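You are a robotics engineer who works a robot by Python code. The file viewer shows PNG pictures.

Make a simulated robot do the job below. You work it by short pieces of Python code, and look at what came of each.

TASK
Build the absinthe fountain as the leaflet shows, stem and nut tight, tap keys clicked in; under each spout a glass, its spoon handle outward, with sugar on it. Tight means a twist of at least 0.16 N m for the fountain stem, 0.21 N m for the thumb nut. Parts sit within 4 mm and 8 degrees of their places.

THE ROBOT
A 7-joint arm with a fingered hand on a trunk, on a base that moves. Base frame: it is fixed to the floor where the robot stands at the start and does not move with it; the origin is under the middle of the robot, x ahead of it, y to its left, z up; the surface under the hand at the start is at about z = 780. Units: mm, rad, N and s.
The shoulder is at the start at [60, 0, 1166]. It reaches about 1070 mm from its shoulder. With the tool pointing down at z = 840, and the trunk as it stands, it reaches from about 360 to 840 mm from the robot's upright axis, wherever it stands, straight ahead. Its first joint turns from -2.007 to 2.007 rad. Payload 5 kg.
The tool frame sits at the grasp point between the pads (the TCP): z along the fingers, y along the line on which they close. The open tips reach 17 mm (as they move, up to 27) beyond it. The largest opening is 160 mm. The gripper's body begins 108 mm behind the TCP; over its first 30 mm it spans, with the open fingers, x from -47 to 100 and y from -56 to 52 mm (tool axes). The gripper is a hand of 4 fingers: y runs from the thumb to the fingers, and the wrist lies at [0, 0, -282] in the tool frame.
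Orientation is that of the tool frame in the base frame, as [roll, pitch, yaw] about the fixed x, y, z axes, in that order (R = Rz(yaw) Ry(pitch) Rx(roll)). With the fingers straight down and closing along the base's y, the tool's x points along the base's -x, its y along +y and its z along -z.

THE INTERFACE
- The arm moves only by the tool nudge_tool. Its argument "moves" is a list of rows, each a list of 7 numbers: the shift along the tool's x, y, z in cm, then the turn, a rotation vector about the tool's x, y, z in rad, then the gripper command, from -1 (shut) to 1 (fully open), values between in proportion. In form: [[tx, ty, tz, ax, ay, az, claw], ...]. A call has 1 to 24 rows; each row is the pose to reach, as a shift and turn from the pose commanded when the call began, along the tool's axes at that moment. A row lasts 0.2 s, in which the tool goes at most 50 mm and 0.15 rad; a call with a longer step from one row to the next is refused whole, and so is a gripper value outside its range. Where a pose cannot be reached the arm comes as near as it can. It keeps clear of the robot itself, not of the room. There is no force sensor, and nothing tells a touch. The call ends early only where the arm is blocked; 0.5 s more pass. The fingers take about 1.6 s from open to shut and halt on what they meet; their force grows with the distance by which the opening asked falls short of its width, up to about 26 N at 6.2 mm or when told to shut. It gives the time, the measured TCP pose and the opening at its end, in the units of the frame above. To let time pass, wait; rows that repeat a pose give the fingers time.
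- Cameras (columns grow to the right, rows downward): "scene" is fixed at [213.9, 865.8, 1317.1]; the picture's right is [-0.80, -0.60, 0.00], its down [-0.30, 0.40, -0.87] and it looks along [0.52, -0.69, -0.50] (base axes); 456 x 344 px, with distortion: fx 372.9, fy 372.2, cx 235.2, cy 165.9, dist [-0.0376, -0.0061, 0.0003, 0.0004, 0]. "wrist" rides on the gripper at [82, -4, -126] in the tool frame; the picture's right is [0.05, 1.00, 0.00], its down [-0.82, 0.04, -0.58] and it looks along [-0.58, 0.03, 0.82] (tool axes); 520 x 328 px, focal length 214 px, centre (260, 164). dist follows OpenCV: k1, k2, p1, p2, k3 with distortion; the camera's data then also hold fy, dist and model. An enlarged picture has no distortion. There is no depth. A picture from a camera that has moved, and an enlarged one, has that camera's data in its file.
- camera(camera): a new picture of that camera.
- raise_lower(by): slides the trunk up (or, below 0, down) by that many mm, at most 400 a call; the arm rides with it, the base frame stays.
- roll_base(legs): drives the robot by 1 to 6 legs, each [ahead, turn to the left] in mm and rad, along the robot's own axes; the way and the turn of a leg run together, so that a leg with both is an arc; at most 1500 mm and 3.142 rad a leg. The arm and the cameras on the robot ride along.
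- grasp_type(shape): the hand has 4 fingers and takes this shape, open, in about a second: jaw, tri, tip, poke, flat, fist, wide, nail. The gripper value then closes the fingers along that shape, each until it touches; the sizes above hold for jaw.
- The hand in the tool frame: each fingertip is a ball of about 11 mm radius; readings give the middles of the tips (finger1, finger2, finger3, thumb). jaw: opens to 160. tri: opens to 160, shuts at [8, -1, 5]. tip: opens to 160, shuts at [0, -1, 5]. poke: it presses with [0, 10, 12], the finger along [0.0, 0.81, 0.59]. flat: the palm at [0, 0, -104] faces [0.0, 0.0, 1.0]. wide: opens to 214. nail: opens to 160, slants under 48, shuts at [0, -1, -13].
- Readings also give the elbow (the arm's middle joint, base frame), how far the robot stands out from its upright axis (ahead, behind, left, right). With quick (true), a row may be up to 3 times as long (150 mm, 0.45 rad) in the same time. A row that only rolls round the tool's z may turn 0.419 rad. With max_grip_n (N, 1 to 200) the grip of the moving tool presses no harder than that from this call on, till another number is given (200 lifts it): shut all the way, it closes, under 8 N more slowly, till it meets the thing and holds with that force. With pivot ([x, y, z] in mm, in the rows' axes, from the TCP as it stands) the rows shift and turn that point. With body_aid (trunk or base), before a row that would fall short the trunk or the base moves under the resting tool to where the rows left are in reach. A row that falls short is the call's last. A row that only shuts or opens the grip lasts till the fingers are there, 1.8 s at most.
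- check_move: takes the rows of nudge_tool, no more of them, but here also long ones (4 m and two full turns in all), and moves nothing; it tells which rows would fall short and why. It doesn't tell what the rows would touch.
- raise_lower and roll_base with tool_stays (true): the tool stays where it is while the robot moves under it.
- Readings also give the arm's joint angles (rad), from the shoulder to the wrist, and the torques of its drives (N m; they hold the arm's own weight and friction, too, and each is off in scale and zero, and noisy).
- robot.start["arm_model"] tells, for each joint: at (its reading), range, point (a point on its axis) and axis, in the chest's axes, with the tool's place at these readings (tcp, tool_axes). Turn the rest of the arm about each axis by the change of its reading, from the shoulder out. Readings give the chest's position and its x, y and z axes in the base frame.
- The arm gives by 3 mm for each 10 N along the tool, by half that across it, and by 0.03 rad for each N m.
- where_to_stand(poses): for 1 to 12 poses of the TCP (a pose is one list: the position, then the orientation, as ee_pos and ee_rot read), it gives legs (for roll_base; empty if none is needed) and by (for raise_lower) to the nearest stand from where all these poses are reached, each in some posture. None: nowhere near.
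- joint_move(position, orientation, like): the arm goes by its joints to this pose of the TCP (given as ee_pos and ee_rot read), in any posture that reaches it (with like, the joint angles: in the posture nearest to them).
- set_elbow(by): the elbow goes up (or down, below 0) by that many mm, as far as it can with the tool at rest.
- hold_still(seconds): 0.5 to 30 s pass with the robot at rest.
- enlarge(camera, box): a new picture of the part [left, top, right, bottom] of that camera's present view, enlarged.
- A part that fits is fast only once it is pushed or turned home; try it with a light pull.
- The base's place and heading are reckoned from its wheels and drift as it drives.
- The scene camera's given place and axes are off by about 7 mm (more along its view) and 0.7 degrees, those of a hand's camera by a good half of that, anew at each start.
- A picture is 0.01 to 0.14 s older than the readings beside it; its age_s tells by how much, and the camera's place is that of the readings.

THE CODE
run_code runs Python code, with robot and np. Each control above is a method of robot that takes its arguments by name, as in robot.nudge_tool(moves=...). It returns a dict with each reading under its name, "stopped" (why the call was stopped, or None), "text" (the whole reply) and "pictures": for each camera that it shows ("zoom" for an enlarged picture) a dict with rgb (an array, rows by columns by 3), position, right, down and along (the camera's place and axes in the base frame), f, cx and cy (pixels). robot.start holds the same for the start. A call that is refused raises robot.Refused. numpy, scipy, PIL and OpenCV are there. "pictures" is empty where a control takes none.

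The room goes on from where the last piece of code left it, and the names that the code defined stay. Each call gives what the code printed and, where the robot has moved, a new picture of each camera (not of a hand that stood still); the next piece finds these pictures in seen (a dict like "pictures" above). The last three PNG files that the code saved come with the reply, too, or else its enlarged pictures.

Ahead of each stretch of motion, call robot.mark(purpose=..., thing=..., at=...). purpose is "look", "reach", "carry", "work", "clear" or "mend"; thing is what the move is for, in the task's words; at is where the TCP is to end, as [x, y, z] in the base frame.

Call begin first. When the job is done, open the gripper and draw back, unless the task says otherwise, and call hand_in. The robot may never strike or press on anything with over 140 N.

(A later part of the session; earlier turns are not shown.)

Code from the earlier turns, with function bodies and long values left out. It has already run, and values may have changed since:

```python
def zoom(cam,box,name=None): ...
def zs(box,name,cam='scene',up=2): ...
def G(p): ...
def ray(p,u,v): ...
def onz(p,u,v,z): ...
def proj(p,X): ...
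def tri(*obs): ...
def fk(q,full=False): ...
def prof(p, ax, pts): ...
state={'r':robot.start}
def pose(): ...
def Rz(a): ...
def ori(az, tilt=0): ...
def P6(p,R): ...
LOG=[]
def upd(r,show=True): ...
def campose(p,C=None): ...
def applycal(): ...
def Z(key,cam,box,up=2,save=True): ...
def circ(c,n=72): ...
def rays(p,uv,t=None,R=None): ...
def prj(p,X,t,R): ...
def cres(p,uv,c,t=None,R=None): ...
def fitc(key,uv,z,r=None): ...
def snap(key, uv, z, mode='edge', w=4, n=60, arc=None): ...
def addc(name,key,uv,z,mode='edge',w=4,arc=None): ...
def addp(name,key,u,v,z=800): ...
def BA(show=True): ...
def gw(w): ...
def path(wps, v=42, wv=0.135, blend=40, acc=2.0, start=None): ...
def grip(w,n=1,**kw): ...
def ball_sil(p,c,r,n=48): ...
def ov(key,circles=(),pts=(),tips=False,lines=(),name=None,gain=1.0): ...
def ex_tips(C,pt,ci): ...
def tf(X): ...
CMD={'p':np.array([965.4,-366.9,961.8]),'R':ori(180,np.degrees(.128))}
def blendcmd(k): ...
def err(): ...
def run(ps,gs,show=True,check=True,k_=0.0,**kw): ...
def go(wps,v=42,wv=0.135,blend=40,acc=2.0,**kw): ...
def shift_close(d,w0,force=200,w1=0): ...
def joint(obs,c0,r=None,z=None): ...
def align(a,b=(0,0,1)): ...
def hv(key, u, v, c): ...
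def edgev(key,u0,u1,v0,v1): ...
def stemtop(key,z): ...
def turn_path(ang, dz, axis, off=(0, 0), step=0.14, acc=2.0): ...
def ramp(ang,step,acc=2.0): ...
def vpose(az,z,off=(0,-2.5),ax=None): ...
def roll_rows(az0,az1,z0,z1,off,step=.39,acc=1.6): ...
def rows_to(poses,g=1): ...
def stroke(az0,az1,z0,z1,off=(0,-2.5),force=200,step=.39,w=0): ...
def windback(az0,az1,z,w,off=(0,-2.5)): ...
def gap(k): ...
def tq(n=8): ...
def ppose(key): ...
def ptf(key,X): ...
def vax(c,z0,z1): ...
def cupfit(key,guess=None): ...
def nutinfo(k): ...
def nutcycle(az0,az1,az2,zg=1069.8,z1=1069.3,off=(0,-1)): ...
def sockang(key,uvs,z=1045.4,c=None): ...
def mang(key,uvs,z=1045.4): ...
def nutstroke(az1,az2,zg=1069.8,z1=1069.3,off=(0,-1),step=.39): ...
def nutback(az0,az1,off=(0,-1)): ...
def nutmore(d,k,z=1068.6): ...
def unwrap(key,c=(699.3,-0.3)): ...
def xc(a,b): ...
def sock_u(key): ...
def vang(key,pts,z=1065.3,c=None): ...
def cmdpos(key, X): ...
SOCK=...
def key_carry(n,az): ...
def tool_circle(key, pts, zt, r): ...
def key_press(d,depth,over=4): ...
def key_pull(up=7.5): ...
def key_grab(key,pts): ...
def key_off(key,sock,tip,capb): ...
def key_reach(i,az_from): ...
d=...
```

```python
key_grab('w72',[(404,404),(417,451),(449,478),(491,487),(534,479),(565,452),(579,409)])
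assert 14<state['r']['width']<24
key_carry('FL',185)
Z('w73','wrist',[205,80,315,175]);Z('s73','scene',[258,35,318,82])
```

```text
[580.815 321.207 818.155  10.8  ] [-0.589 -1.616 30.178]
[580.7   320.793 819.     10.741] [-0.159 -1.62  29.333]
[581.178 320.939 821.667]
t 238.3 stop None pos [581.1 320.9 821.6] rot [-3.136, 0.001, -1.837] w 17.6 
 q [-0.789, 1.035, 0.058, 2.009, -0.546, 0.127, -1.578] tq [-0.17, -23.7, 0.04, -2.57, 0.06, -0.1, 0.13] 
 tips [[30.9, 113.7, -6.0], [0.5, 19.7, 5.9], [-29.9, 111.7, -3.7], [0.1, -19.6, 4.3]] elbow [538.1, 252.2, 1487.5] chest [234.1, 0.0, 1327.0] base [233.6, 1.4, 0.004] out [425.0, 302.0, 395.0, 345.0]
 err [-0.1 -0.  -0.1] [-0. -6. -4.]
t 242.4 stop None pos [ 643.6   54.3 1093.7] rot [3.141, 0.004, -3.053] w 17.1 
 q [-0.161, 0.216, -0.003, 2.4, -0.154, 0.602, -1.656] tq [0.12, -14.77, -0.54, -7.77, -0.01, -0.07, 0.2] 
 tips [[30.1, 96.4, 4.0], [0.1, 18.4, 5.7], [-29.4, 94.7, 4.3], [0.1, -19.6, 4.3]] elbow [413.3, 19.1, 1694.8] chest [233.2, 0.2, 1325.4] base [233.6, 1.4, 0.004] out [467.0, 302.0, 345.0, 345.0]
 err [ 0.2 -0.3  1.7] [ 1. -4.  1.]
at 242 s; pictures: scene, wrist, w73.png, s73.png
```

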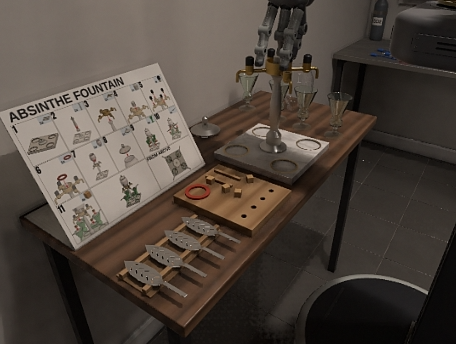

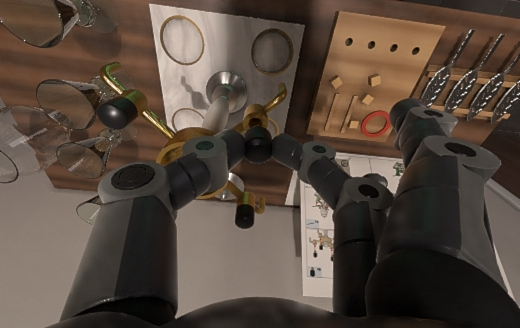

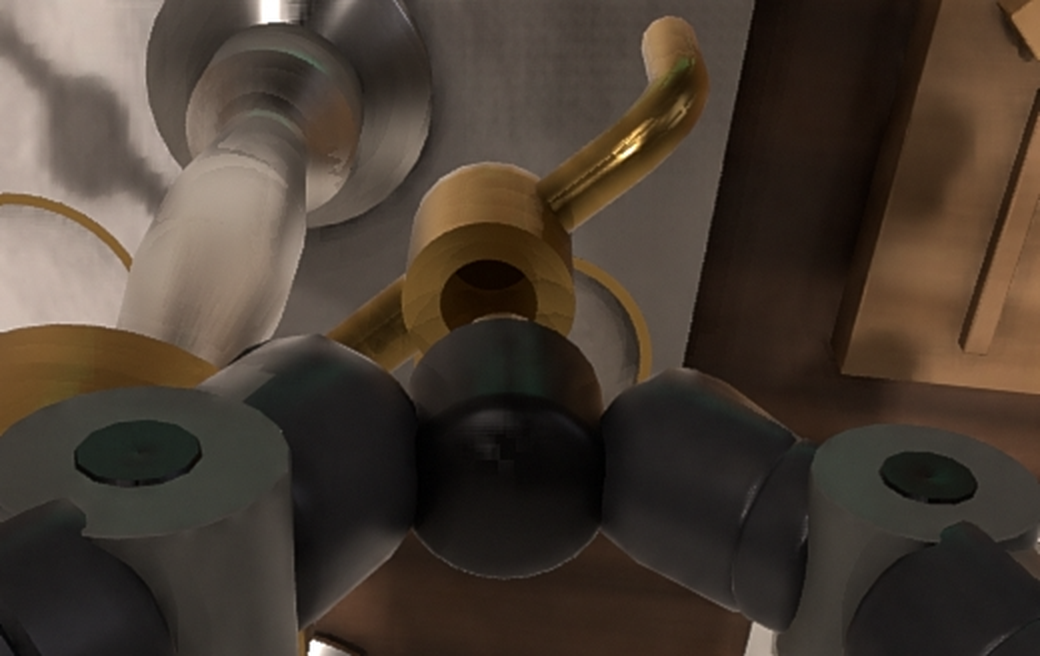

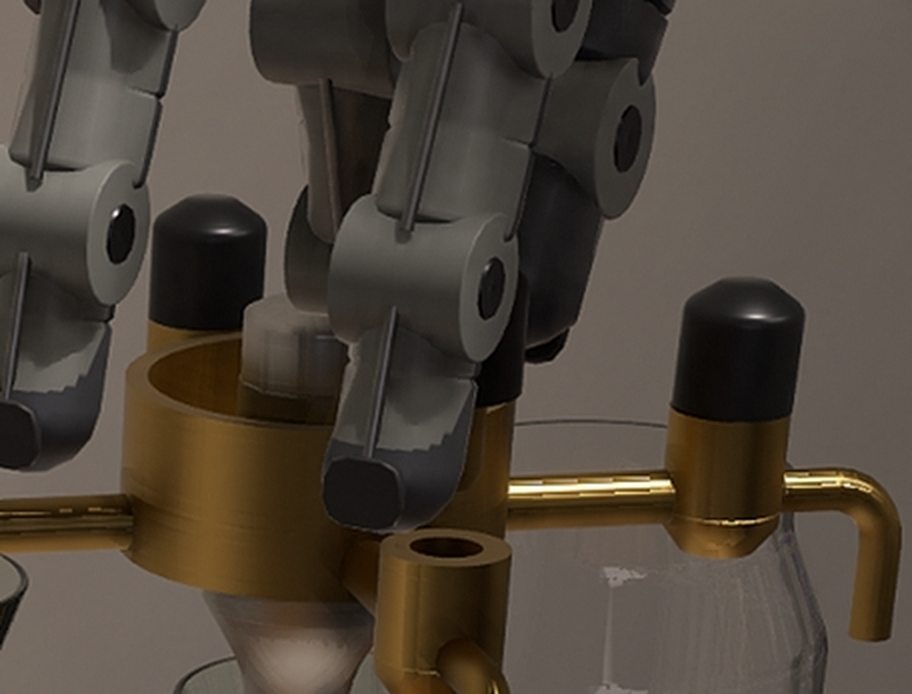

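```python
d,dep=key_off('w73',[(402,297),(425,245),(488,223),(552,245),(576,300),(408,333),(570,337)],[(474,319),(487,314),(500,313),(514,314),(527,319)],[(412,382),(433,345),(468,325),(507,319),(547,326),(582,350),(602,387)])
assert np.hypot(*d)<4
key_press(d,dep,5)
Z('s74','scene',[258,35,318,82]);key_pull(8.5);Z('s75','scene',[258,35,318,82]);Z('w75','wrist',[205,80,315,175])
```

```text
socket [ 645.216   53.444 1045.4     11.053] [-1.381 -1.846 47.607] tip (array([-0.699, -0.159, 35.304]), 1.54) cap (array([-0.382,  0.591, 18.804]), 0.64)
d tool [-0.69  -2.062] world [ 0.867 -1.994  0.   ] lateral 0.27079766627668417 depth 28.80742069563615
t 244.4 stop None pos [ 643.3   51.3 1065.8] rot [3.139, 0.008, -3.053] w 17.4 
 q [-0.15, 0.295, 0.002, 2.407, -0.126, 0.499, -1.637] tq [-0.33, -9.69, -0.8, -3.76, 0.12, -0.51, 0.16] 
 tips [[30.0, 95.4, 4.4], [-0.9, 18.9, 5.6], [-29.4, 94.7, 4.3], [0.1, -19.4, 2.8]] elbow [439.1, 19.2, 1684.8] chest [231.6, -1.2, 1324.8] base [233.6, 1.4, 0.004] out [465.0, 302.0, 345.0, 345.0]
 err [-0.9 -1.3  7.6] [ 3. -8.  1.]
t 245.5 stop None pos [ 643.7   52.  1065.5] rot [3.141, 0.006, -3.05] w 17.5 
 q [-0.148, 0.29, 0.002, 2.407, -0.129, 0.51, -1.642] tq [0.65, -12.7, -0.9, -6.45, -0.05, -0.19, 0.11] 
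 tips [[30.4, 94.8, 5.2], [0.0, 20.4, 6.0], [-29.4, 94.7, 4.3], [0.1, -20.1, 3.7]] elbow [438.3, 22.4, 1684.9] chest [232.2, -1.6, 1326.9] base [233.6, 1.4, 0.004] out [466.0, 302.0, 345.0, 345.0]
 err [-0.5 -0.6 -1.2] [ 1. -6.  4.]
at 246 s; pictures: scene, wrist, s74.png, s75.png, w75.png
```

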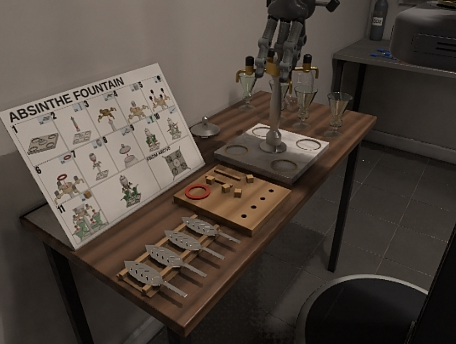

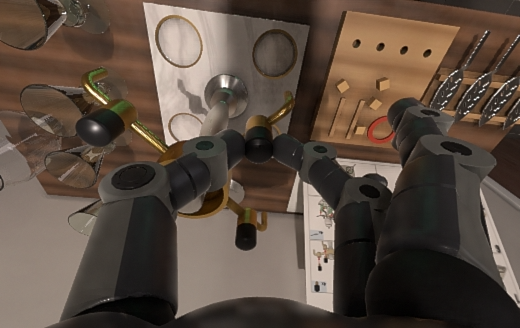

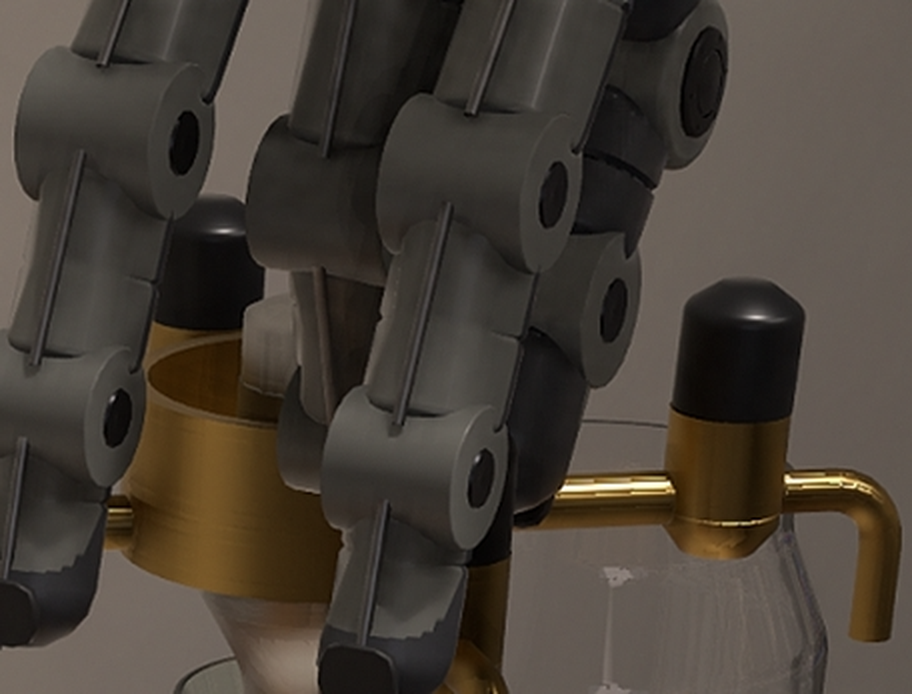

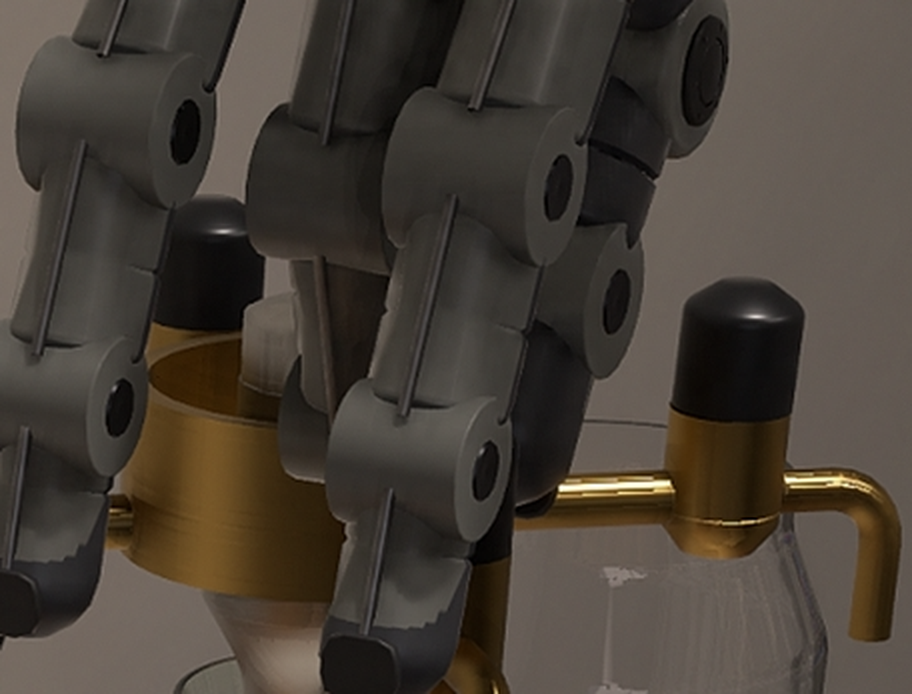

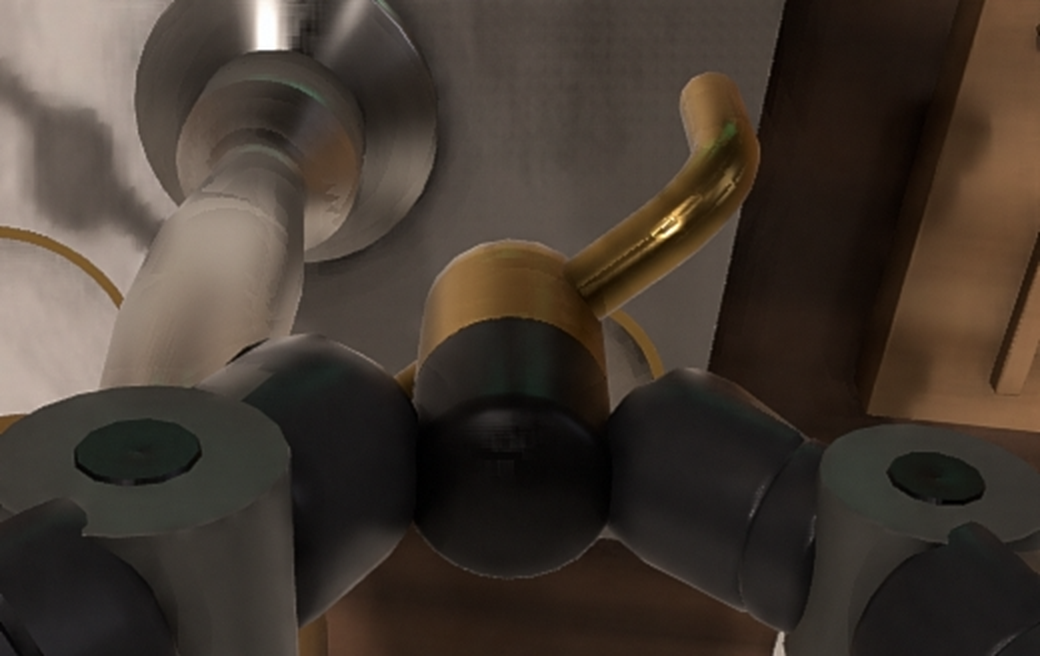

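```python
import inspect
for l in LOG[-4:]:
    print(l['time_s'],l['ee_pos'],l['width'],l['joint torques'])
robot.mark(purpose='work',thing='tap key (light pull to check the click)',at=[644,52.5,1070])
p0=CMD['p'].copy();R=CMD['R']
run([(p0+[0,0,z],R) for z in(2,3.5)],[-1]*2,max_grip_n=6)
Z('kp1','wrist',[170,90,350,240]);Z('kp1s','scene',[170,70,290,170])
```

```text
238.3 [581.1, 320.9, 821.6] 17.6 [-0.17, -23.7, 0.04, -2.57, 0.06, -0.1, 0.13]
242.4 [643.6, 54.3, 1093.7] 17.1 [0.12, -14.77, -0.54, -7.77, -0.01, -0.07, 0.2]
244.4 [643.3, 51.3, 1065.8] 17.4 [-0.33, -9.69, -0.8, -3.76, 0.12, -0.51, 0.16]
245.5 [643.7, 52.0, 1065.5] 17.5 [0.65, -12.7, -0.9, -6.45, -0.05, -0.19, 0.11]
t 246.2 stop None pos [ 644.1   51.8 1067.1] rot [-3.141, 0.006, -3.052] w 16.7 
 q [-0.148, 0.284, 0.002, 2.405, -0.133, 0.518, -1.642] tq [0.26, -16.3, -1.39, -9.42, 0.0, -0.51, 0.16] 
 tips [[30.4, 94.8, 5.2], [0.0, 20.4, 6.0], [-29.4, 94.7, 4.3], [0.1, -20.1, 3.7]] elbow [439.6, 19.1, 1686.6] chest [232.4, -1.6, 1326.9] base [233.6, 1.4, 0.004] out [467.0, 302.0, 345.0, 345.0]
 err [-0.1 -0.8 -3.1] [-0. -6.  2.]
at 246 s; pictures: scene, wrist, kp1.png, kp1s.png
```

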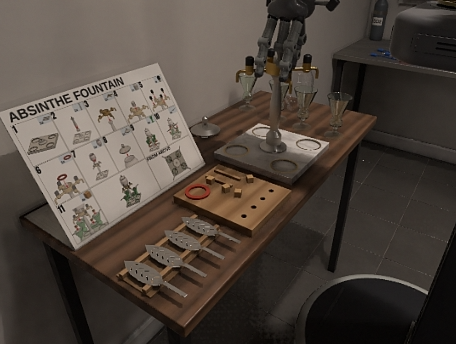

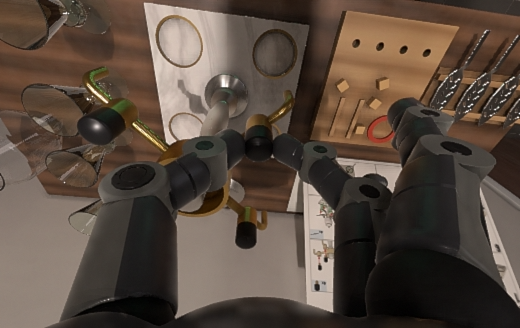

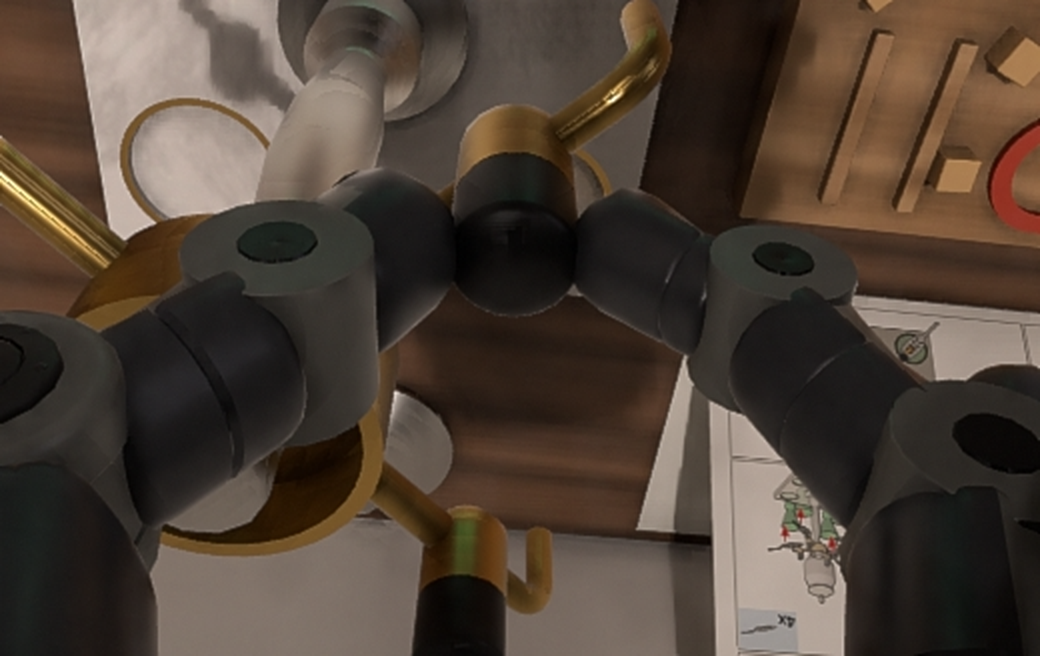

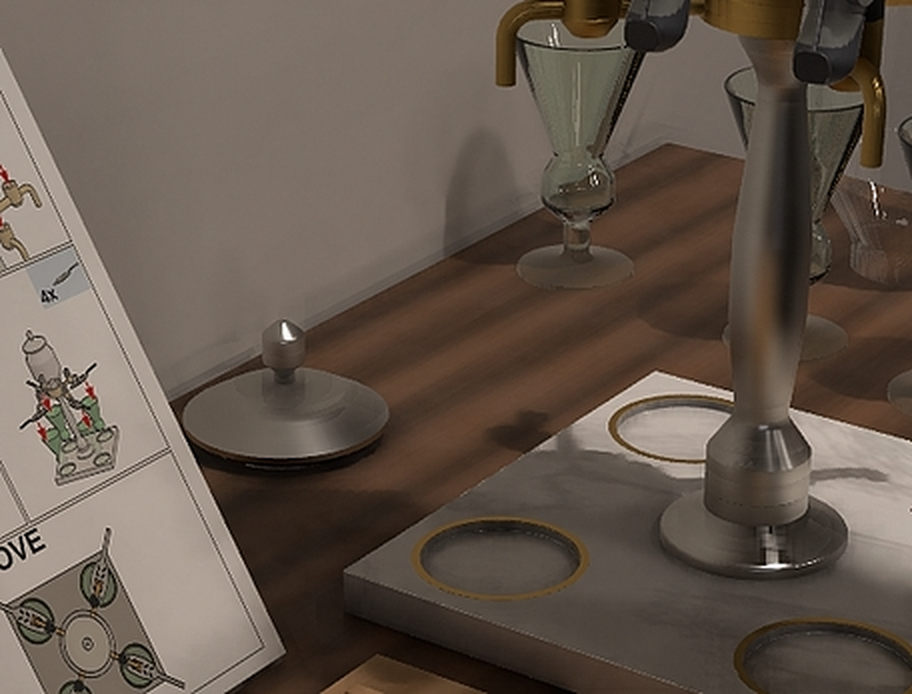

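```python
Z('gs0','scene',[170,160,246,217]);Z('gw0','wrist',[330,85,417,150]);Z('lf6','scene',[35,120,150,230])
```

```text
at 246 s; pictures: gs0.png, gw0.png, lf6.png
```

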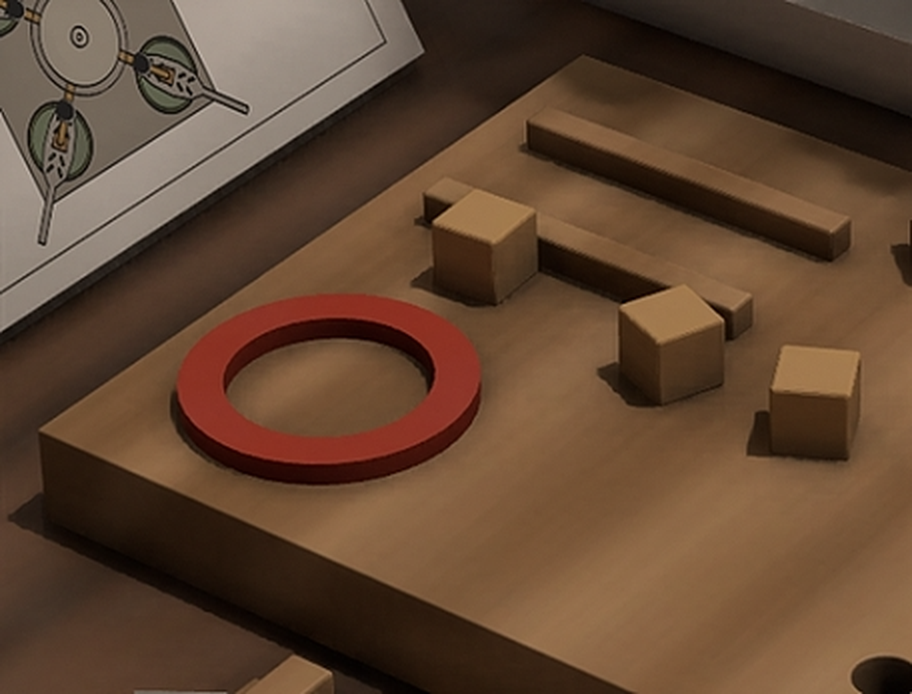

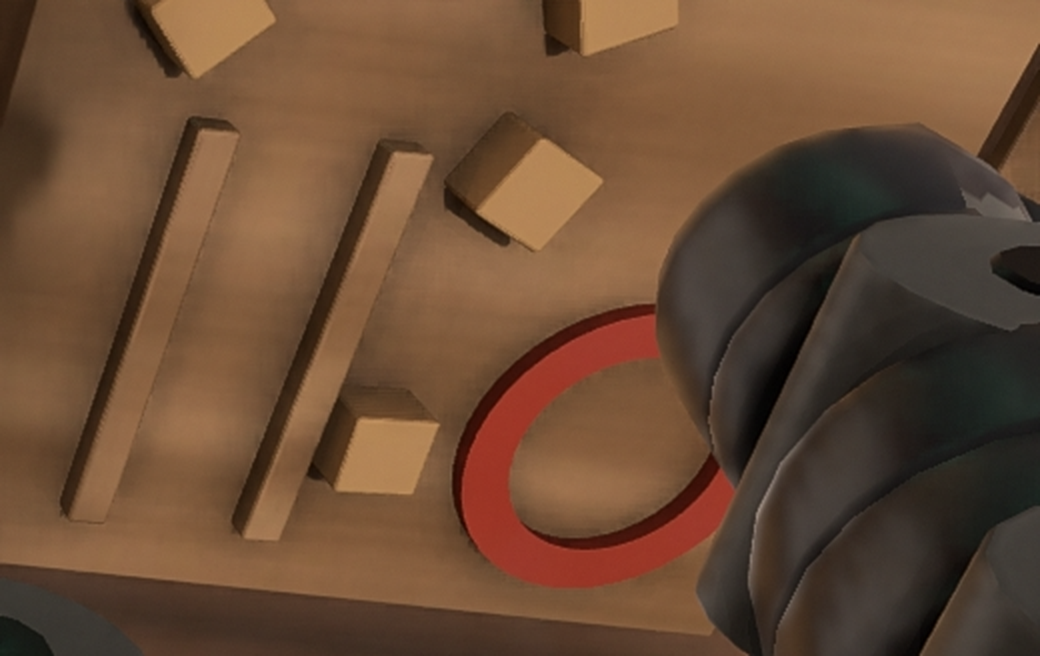

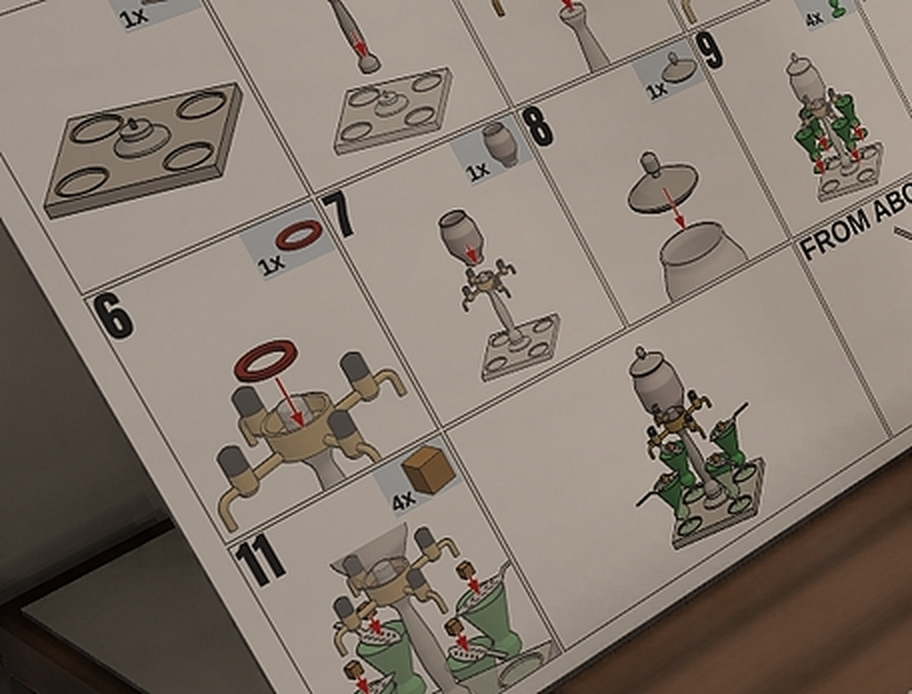

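```python
pts,c=snap('gs0',[(178,380),(330,294),(481,375),(330,462),(230,440),(430,440),(230,313),(430,313)],806.3,w=6);print('outer',c)
pts,c=snap('gs0',[(224,380),(330,318),(434,378),(330,437),(260,424),(400,424),(260,332),(400,332)],806.3,w=6);print('inner',c)
print('leaflet',onz('gs0',424,52,779),onz('gs0',0,335,779))
robot.mark(purpose='clear',thing='tap key',at=[644,56,1110])
grip(34,max_grip_n=200)
print(state['r']['width'])
```

```text
outer [719.056 314.594 806.3    29.984]
inner [719.065 314.576 806.3    20.959]
leaflet [818.24  169.352 779.   ] [812.777 314.921 779.   ]
t 247.6 stop None pos [ 644.7   51.8 1069.5] rot [3.141, 0.005, -3.053] w 32.7 
 q [-0.15, 0.279, 0.0, 2.405, -0.134, 0.522, -1.641] tq [-0.52, -14.56, -0.92, -5.95, 0.2, -0.04, 0.15] 
 tips [[30.5, 124.3, -14.8], [-0.1, 28.0, 6.7], [-30.3, 123.7, -14.0], [0.2, -29.8, 4.0]] elbow [437.7, 18.7, 1686.7] chest [232.3, -1.7, 1327.0] base [233.6, 1.4, 0.004] out [467.0, 302.0, 345.0, 345.0]
32.7
at 248 s; pictures: scene, wrist
```

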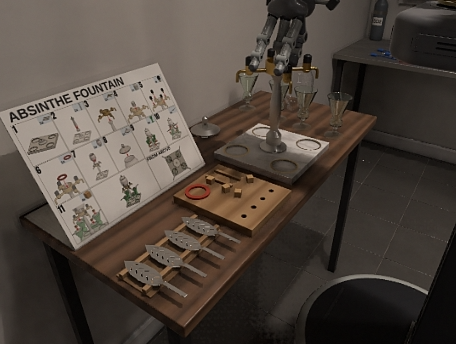

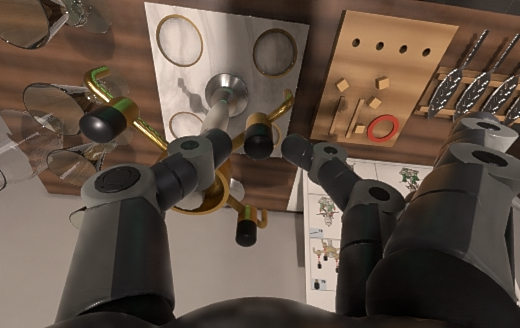

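```python
GC=np.array([719.06,314.6]);azg=170
def fdir(az): return np.array([np.cos(np.radians(az-90)),np.sin(np.radians(az-90))])
pg=GC+25.5*fdir(azg);print(pg)
robot.mark(purpose='reach',thing='red gasket',at=[*pg,870])
go([([644.5,56,1118],ori(185),34),([690,210,1095],ori(178),90),([*pg,870],ori(azg),160)],v=48,blend=60)
r=upd(robot.grasp_type(shape='nail'));state['g']=1.0
Z('g1','wrist',[170,60,350,230])
```

```text
[723.488 339.713]
t 250.6 stop None pos [722.7 338.2 868.5] rot [-3.141, 0.001, 2.973] w 159.0 
 q [-0.693, 1.026, -0.028, 1.693, -0.073, 0.49, -0.895] tq [-0.01, -26.67, -0.2, -6.93, 0.06, -0.21, 0.03] 
 tips [[30.8, 123.8, -14.0], [-0.2, 90.6, 6.1], [-30.3, 123.7, -14.0], [0.6, -92.1, 3.9]] elbow [562.9, 223.5, 1492.2] chest [232.4, -1.6, 1327.4] base [233.6, 1.4, 0.004] out [554.0, 302.0, 485.0, 345.0]
 err [-0.8 -1.5 -1.5] [-1. -1.  6.]
t 251.5 stop None pos [722.9 338.2 868.4] rot [-3.141, 0.001, 2.973] w 159.0 
 q [-0.691, 1.026, -0.026, 1.693, -0.072, 0.489, -0.897] tq [-0.33, -26.99, -0.47, -6.39, 0.04, -0.13, 0.17] 
 tips [[30.8, 123.8, -14.0], [-0.2, 90.6, 6.1], [-30.3, 123.7, -14.0], [0.3, -92.3, 3.5]] elbow [562.9, 223.5, 1492.2] chest [232.4, -1.5, 1327.4] base [233.6, 1.4, 0.004] out [554.0, 302.0, 485.0, 345.0]
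at 252 s; pictures: scene, wrist, g1.png
```

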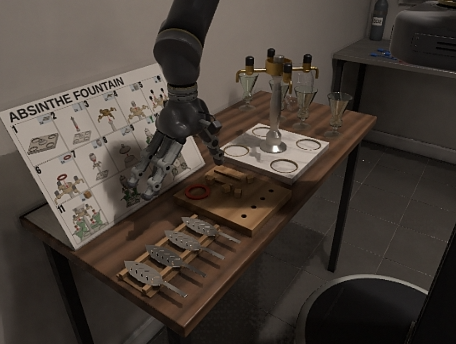

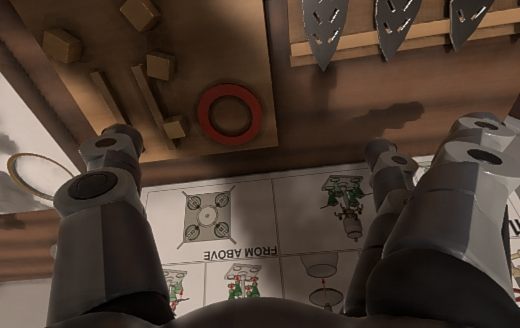

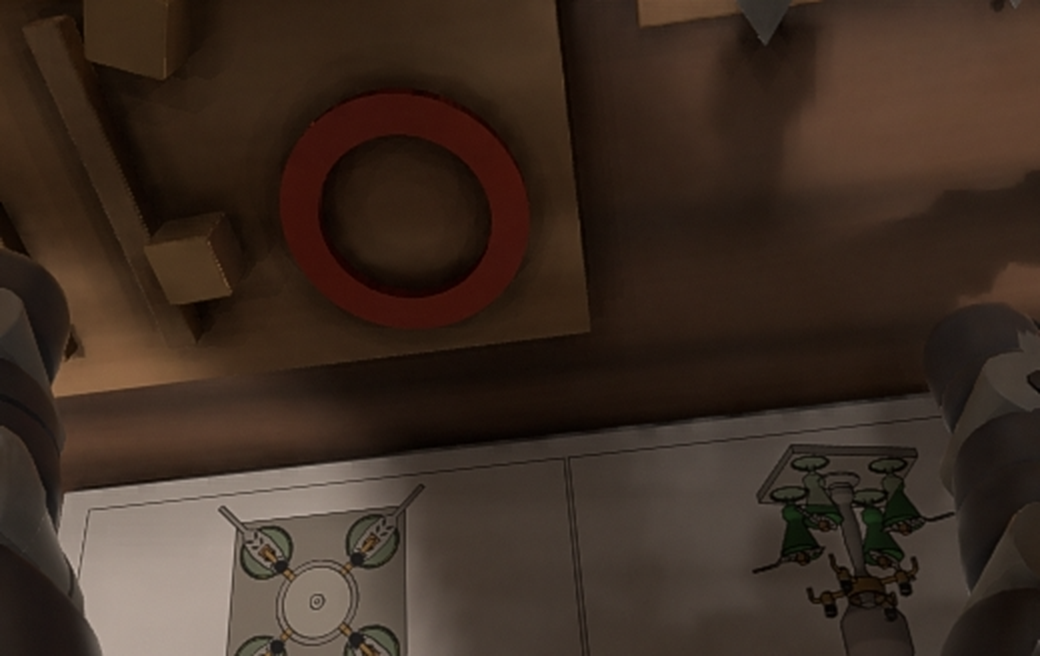

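```python
pts,c=snap('g1',[719.06,314.6,806.3,30],806.3,w=12);print('outer',c, cmdpos('g1',c))
pts,c2=snap('g1',[719.06,314.6,806.3,21],806.3,w=12);print('inner',c2)
print('leaflet',onz('g1',500,440,782),onz('g1',950,392,782),'tray corner',onz('g1',589,331,801.3),'spoon tip',onz('g1',766,44,805))
Z('above','wrist',[170,180,250,255]);Z('cub1','wrist',[30,0,220,160]);Z('sp1','wrist',[280,0,500,100])
for k in['above','cub1','sp1']: ov(k,gain=1.8)
```

```text
outer [721.125 313.598 806.3    29.881] [721.237 314.128 808.206]
inner [721.117 313.616 806.3    20.817]
leaflet [808.924 325.037 782.   ] [805.781 467.018 782.   ] tray corner [759.699 355.888 801.3  ] spoon tip [690.668 398.057 805.   ]
at 252 s; pictures: above.png, cub1.png, sp1.png
```

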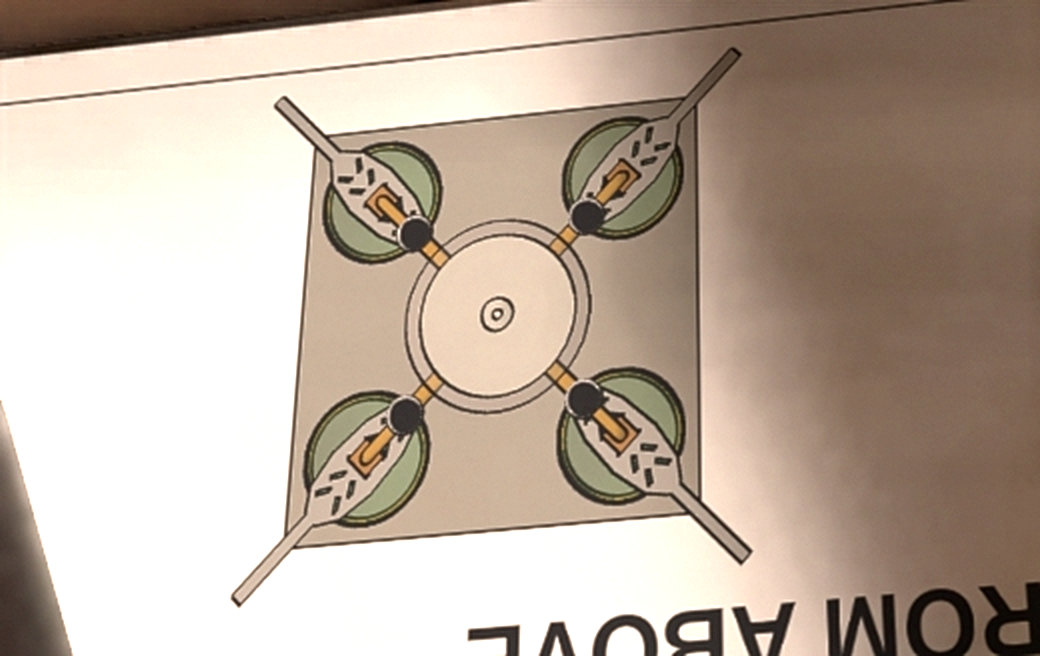

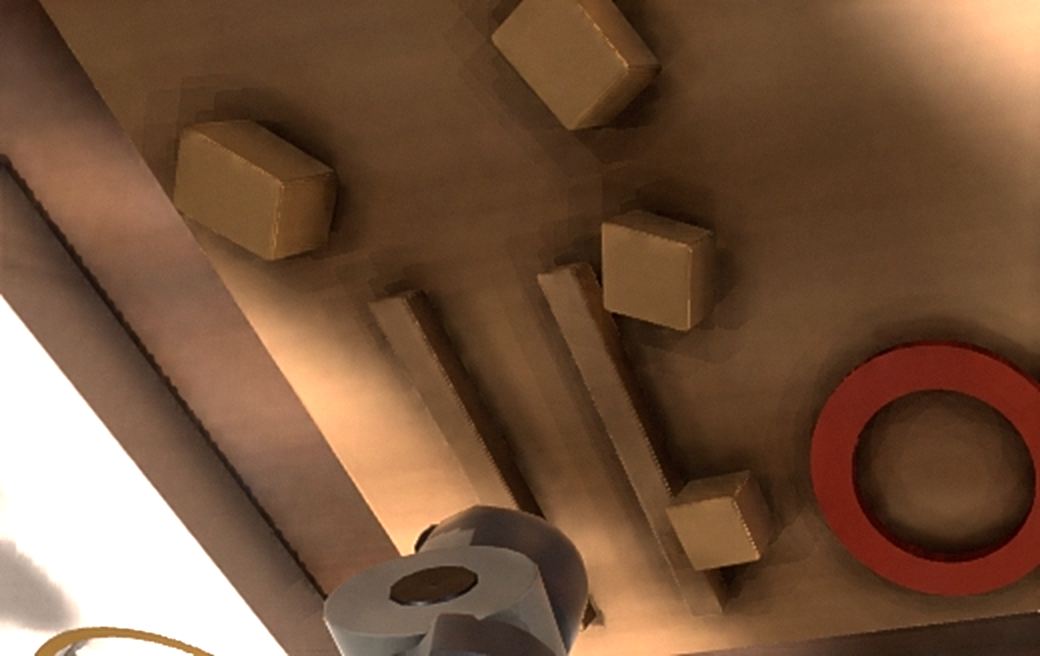

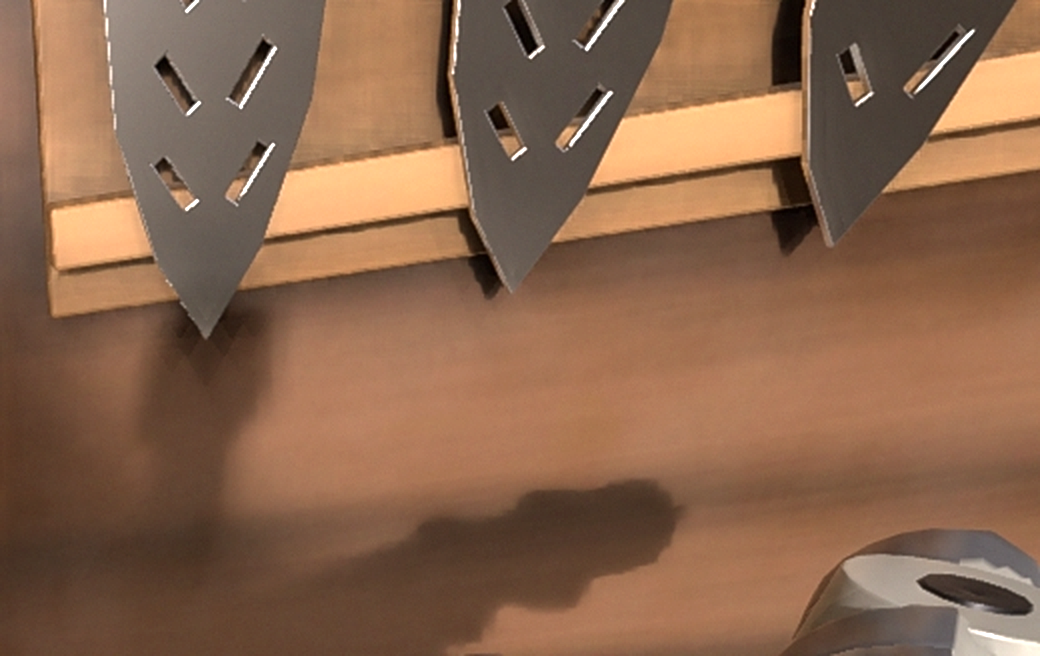

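```python
pg=np.array([721.2,314.1])+26.5*fdir(azg)
robot.mark(purpose='reach',thing='red gasket',at=[*pg,805])
go([([*pg,850],ori(azg),60),([*pg,822],ori(azg),19)],v=30,blend=10)
Z('g2','wrist',[170,80,350,230]);Z('g2s','scene',[150,140,240,215]);ov('g2',tips=True,gain=1.8);ov('g2s',gain=1.8)
```

```text
t 254.0 stop None pos [726.3 339.4 821.7] rot [-3.141, 0.001, 2.973] w 37.1 
 q [-0.684, 1.134, -0.021, 1.625, -0.066, 0.443, -0.881] tq [0.17, -27.81, -0.84, -5.9, 0.04, -0.17, 0.1] 
 tips [[29.8, 119.0, -10.3], [0.0, 20.9, -12.5], [-30.1, 118.9, -10.7], [0.1, -33.3, -13.6]] elbow [579.7, 229.9, 1454.4] chest [232.4, -1.6, 1327.4] base [233.6, 1.4, 0.004] out [555.0, 302.0, 480.0, 345.0]
 err [ 0.5 -0.8 -0.3] [-1. -1.  6.]
at 254 s; pictures: scene, wrist, g2.png, g2s.png
```

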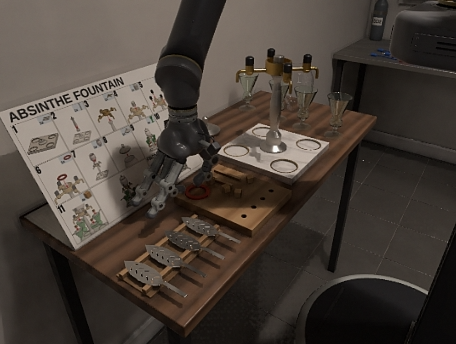

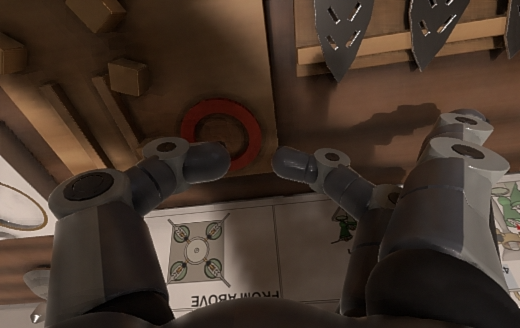

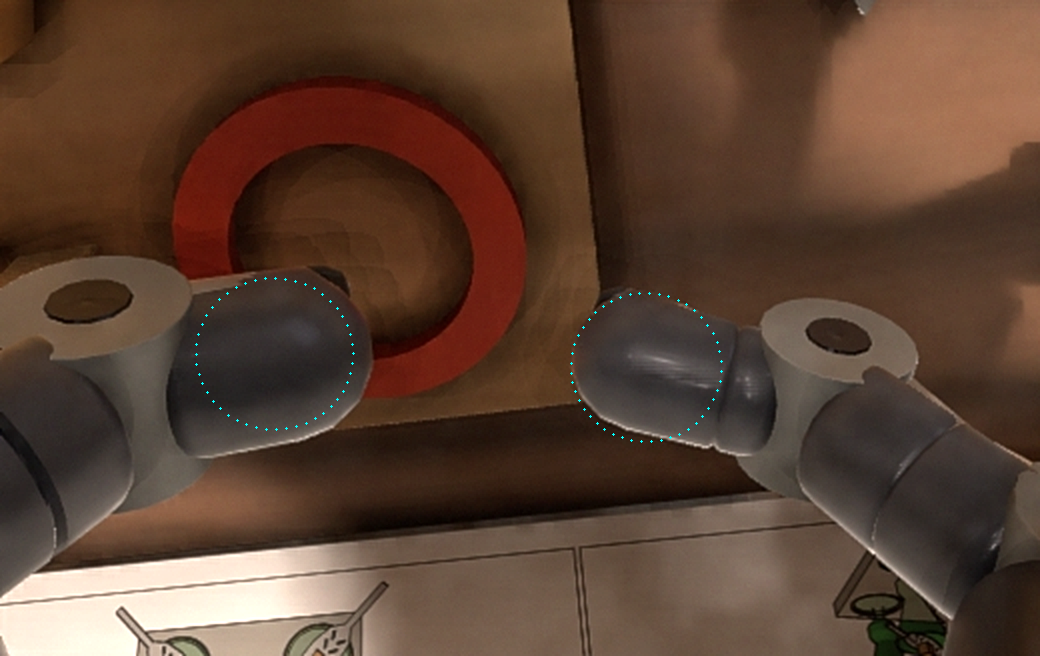

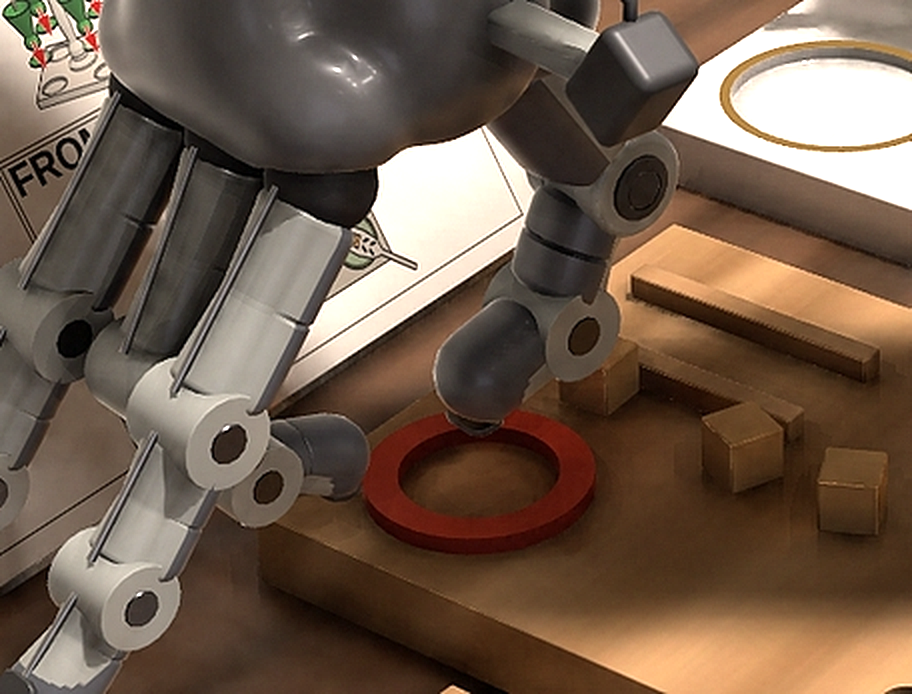

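```python
r=robot.camera(camera='wrist');print({k:v for k,v in r.items() if k not in('pictures','text')})
Z('g3','wrist',[200,110,320,200]);ov('g3',tips=True,gain=2)
pts,c=snap('g3',[721.1,313.6,806.3,30],806.3,w=14,arc=lambda u,v:v<150 or (u>380 and v<400));print('outer',c, ptf('g3',c),cmdpos('g3',c))
```

```text
{'stopped': None, 'taken': ''}
outer [721.705 313.071 806.3    29.898] [ -0.322 -26.757  15.646] [721.472 313.791 806.354]
at 254 s; pictures: g3.png
```

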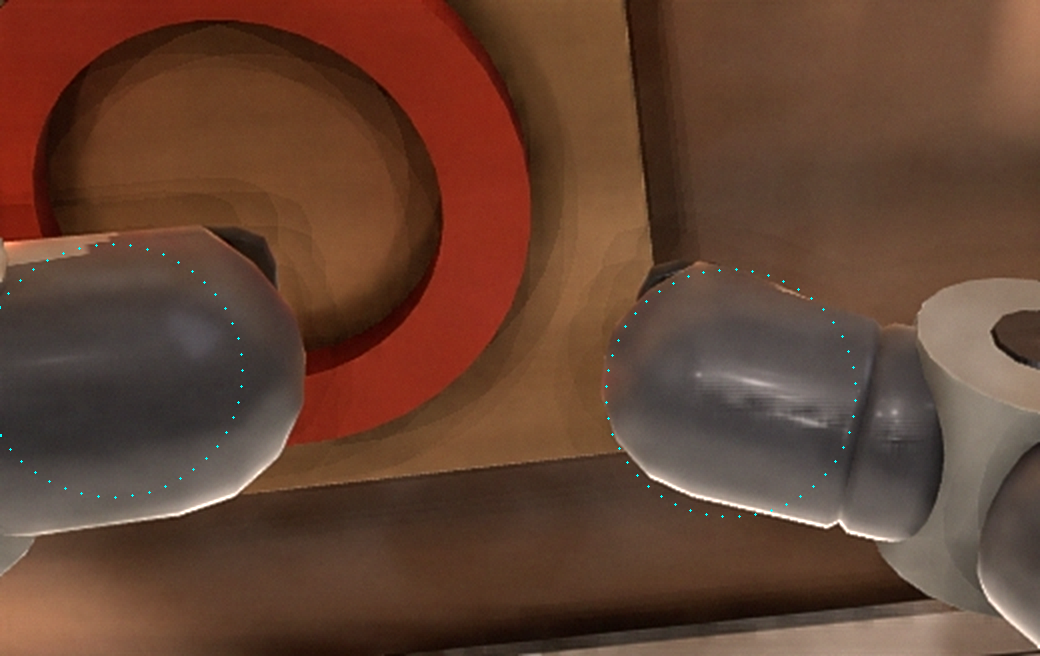

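```python
R=CMD['R'];g=state['g']
run([(np.array([725.9,340.0,z]),R) for z in(818,812,806,802,800.3)],[g]*5)
Z('g4','wrist',[200,110,320,200]);ov('g4',tips=True,gain=2);Z('g4s','scene',[160,155,236,212]);ov('g4s',gain=2)
```

```text
t 255.7 stop None pos [725.9 339.2 800.3] rot [-3.141, -0.001, 2.973] w 18.8 
 q [-0.682, 1.185, -0.017, 1.59, -0.066, 0.426, -0.874] tq [-0.1, -28.31, -0.64, -5.9, 0.08, -0.21, 0.18] 
 tips [[30.4, 125.1, -16.0], [0.0, 19.7, -11.6], [-30.2, 125.0, -15.3], [0.1, -22.4, -13.7]] elbow [582.9, 236.1, 1439.0] chest [232.4, -1.4, 1327.4] base [233.6, 1.4, 0.004] out [556.0, 302.0, 486.0, 345.0]
 err [ 0.  -0.8  0. ] [-0.  1.  6.]
at 256 s; pictures: scene, wrist, g4.png, g4s.png
```

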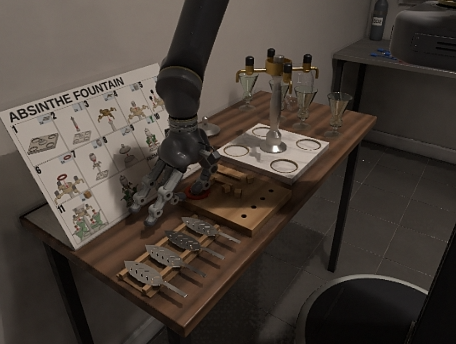

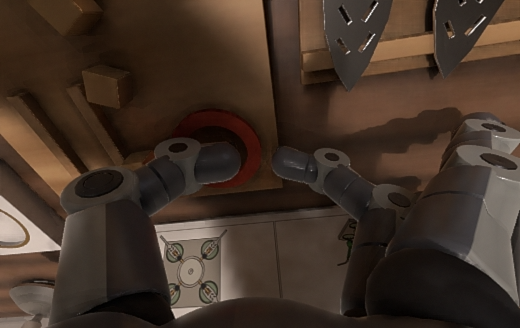

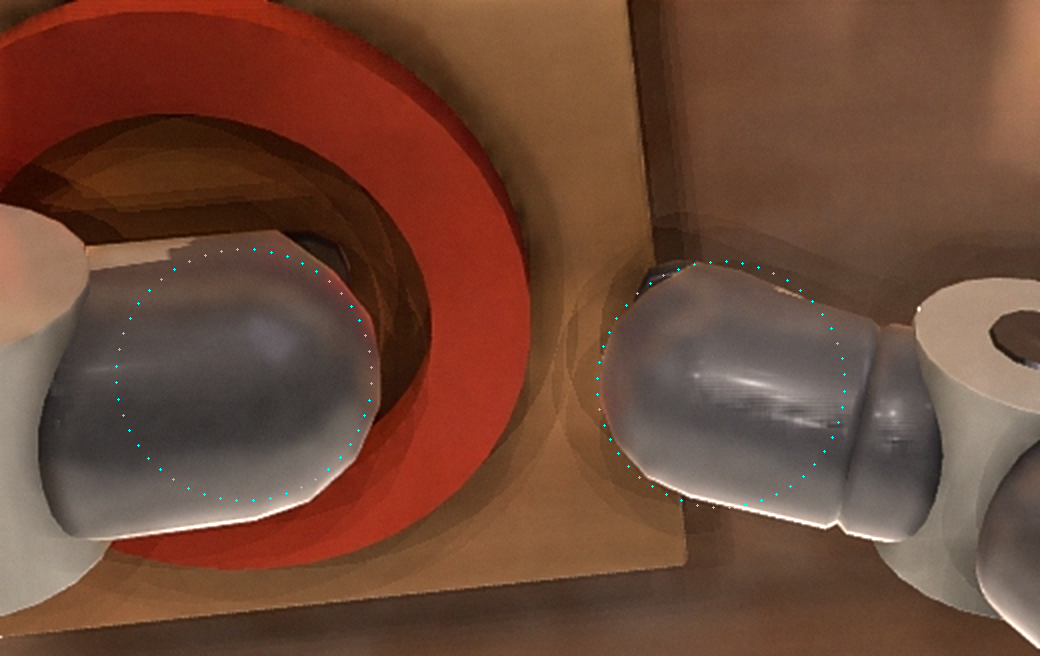

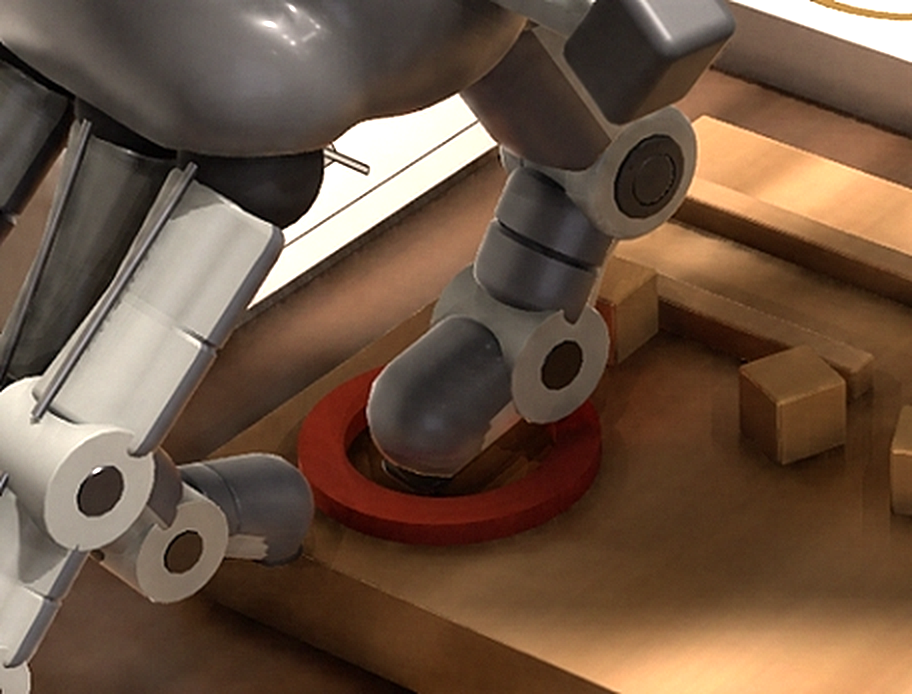

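```python
run([(np.array([725.9,340.0,798.3]),R)],[g])
Z('g5s','scene',[160,155,236,212]);ov('g5s',gain=2)
```

```text
t 256.1 stop None pos [726.4 340.4 800.8] rot [-3.141, 0.001, 2.973] w 19.0 
 q [-0.684, 1.189, -0.019, 1.585, -0.066, 0.428, -0.873] tq [-0.41, -26.19, -0.7, -6.82, -0.07, -0.31, 0.11] 
 tips [[30.4, 125.1, -16.0], [0.0, 19.7, -11.6], [-30.2, 125.0, -15.3], [0.1, -22.4, -13.7]] elbow [581.9, 236.1, 1434.9] chest [233.0, -2.1, 1326.9] base [233.6, 1.4, 0.004] out [557.0, 302.0, 486.0, 345.0]
 err [0.5 0.4 2.5] [-1. -1.  6.]
at 256 s; pictures: scene, wrist, g5s.png
```

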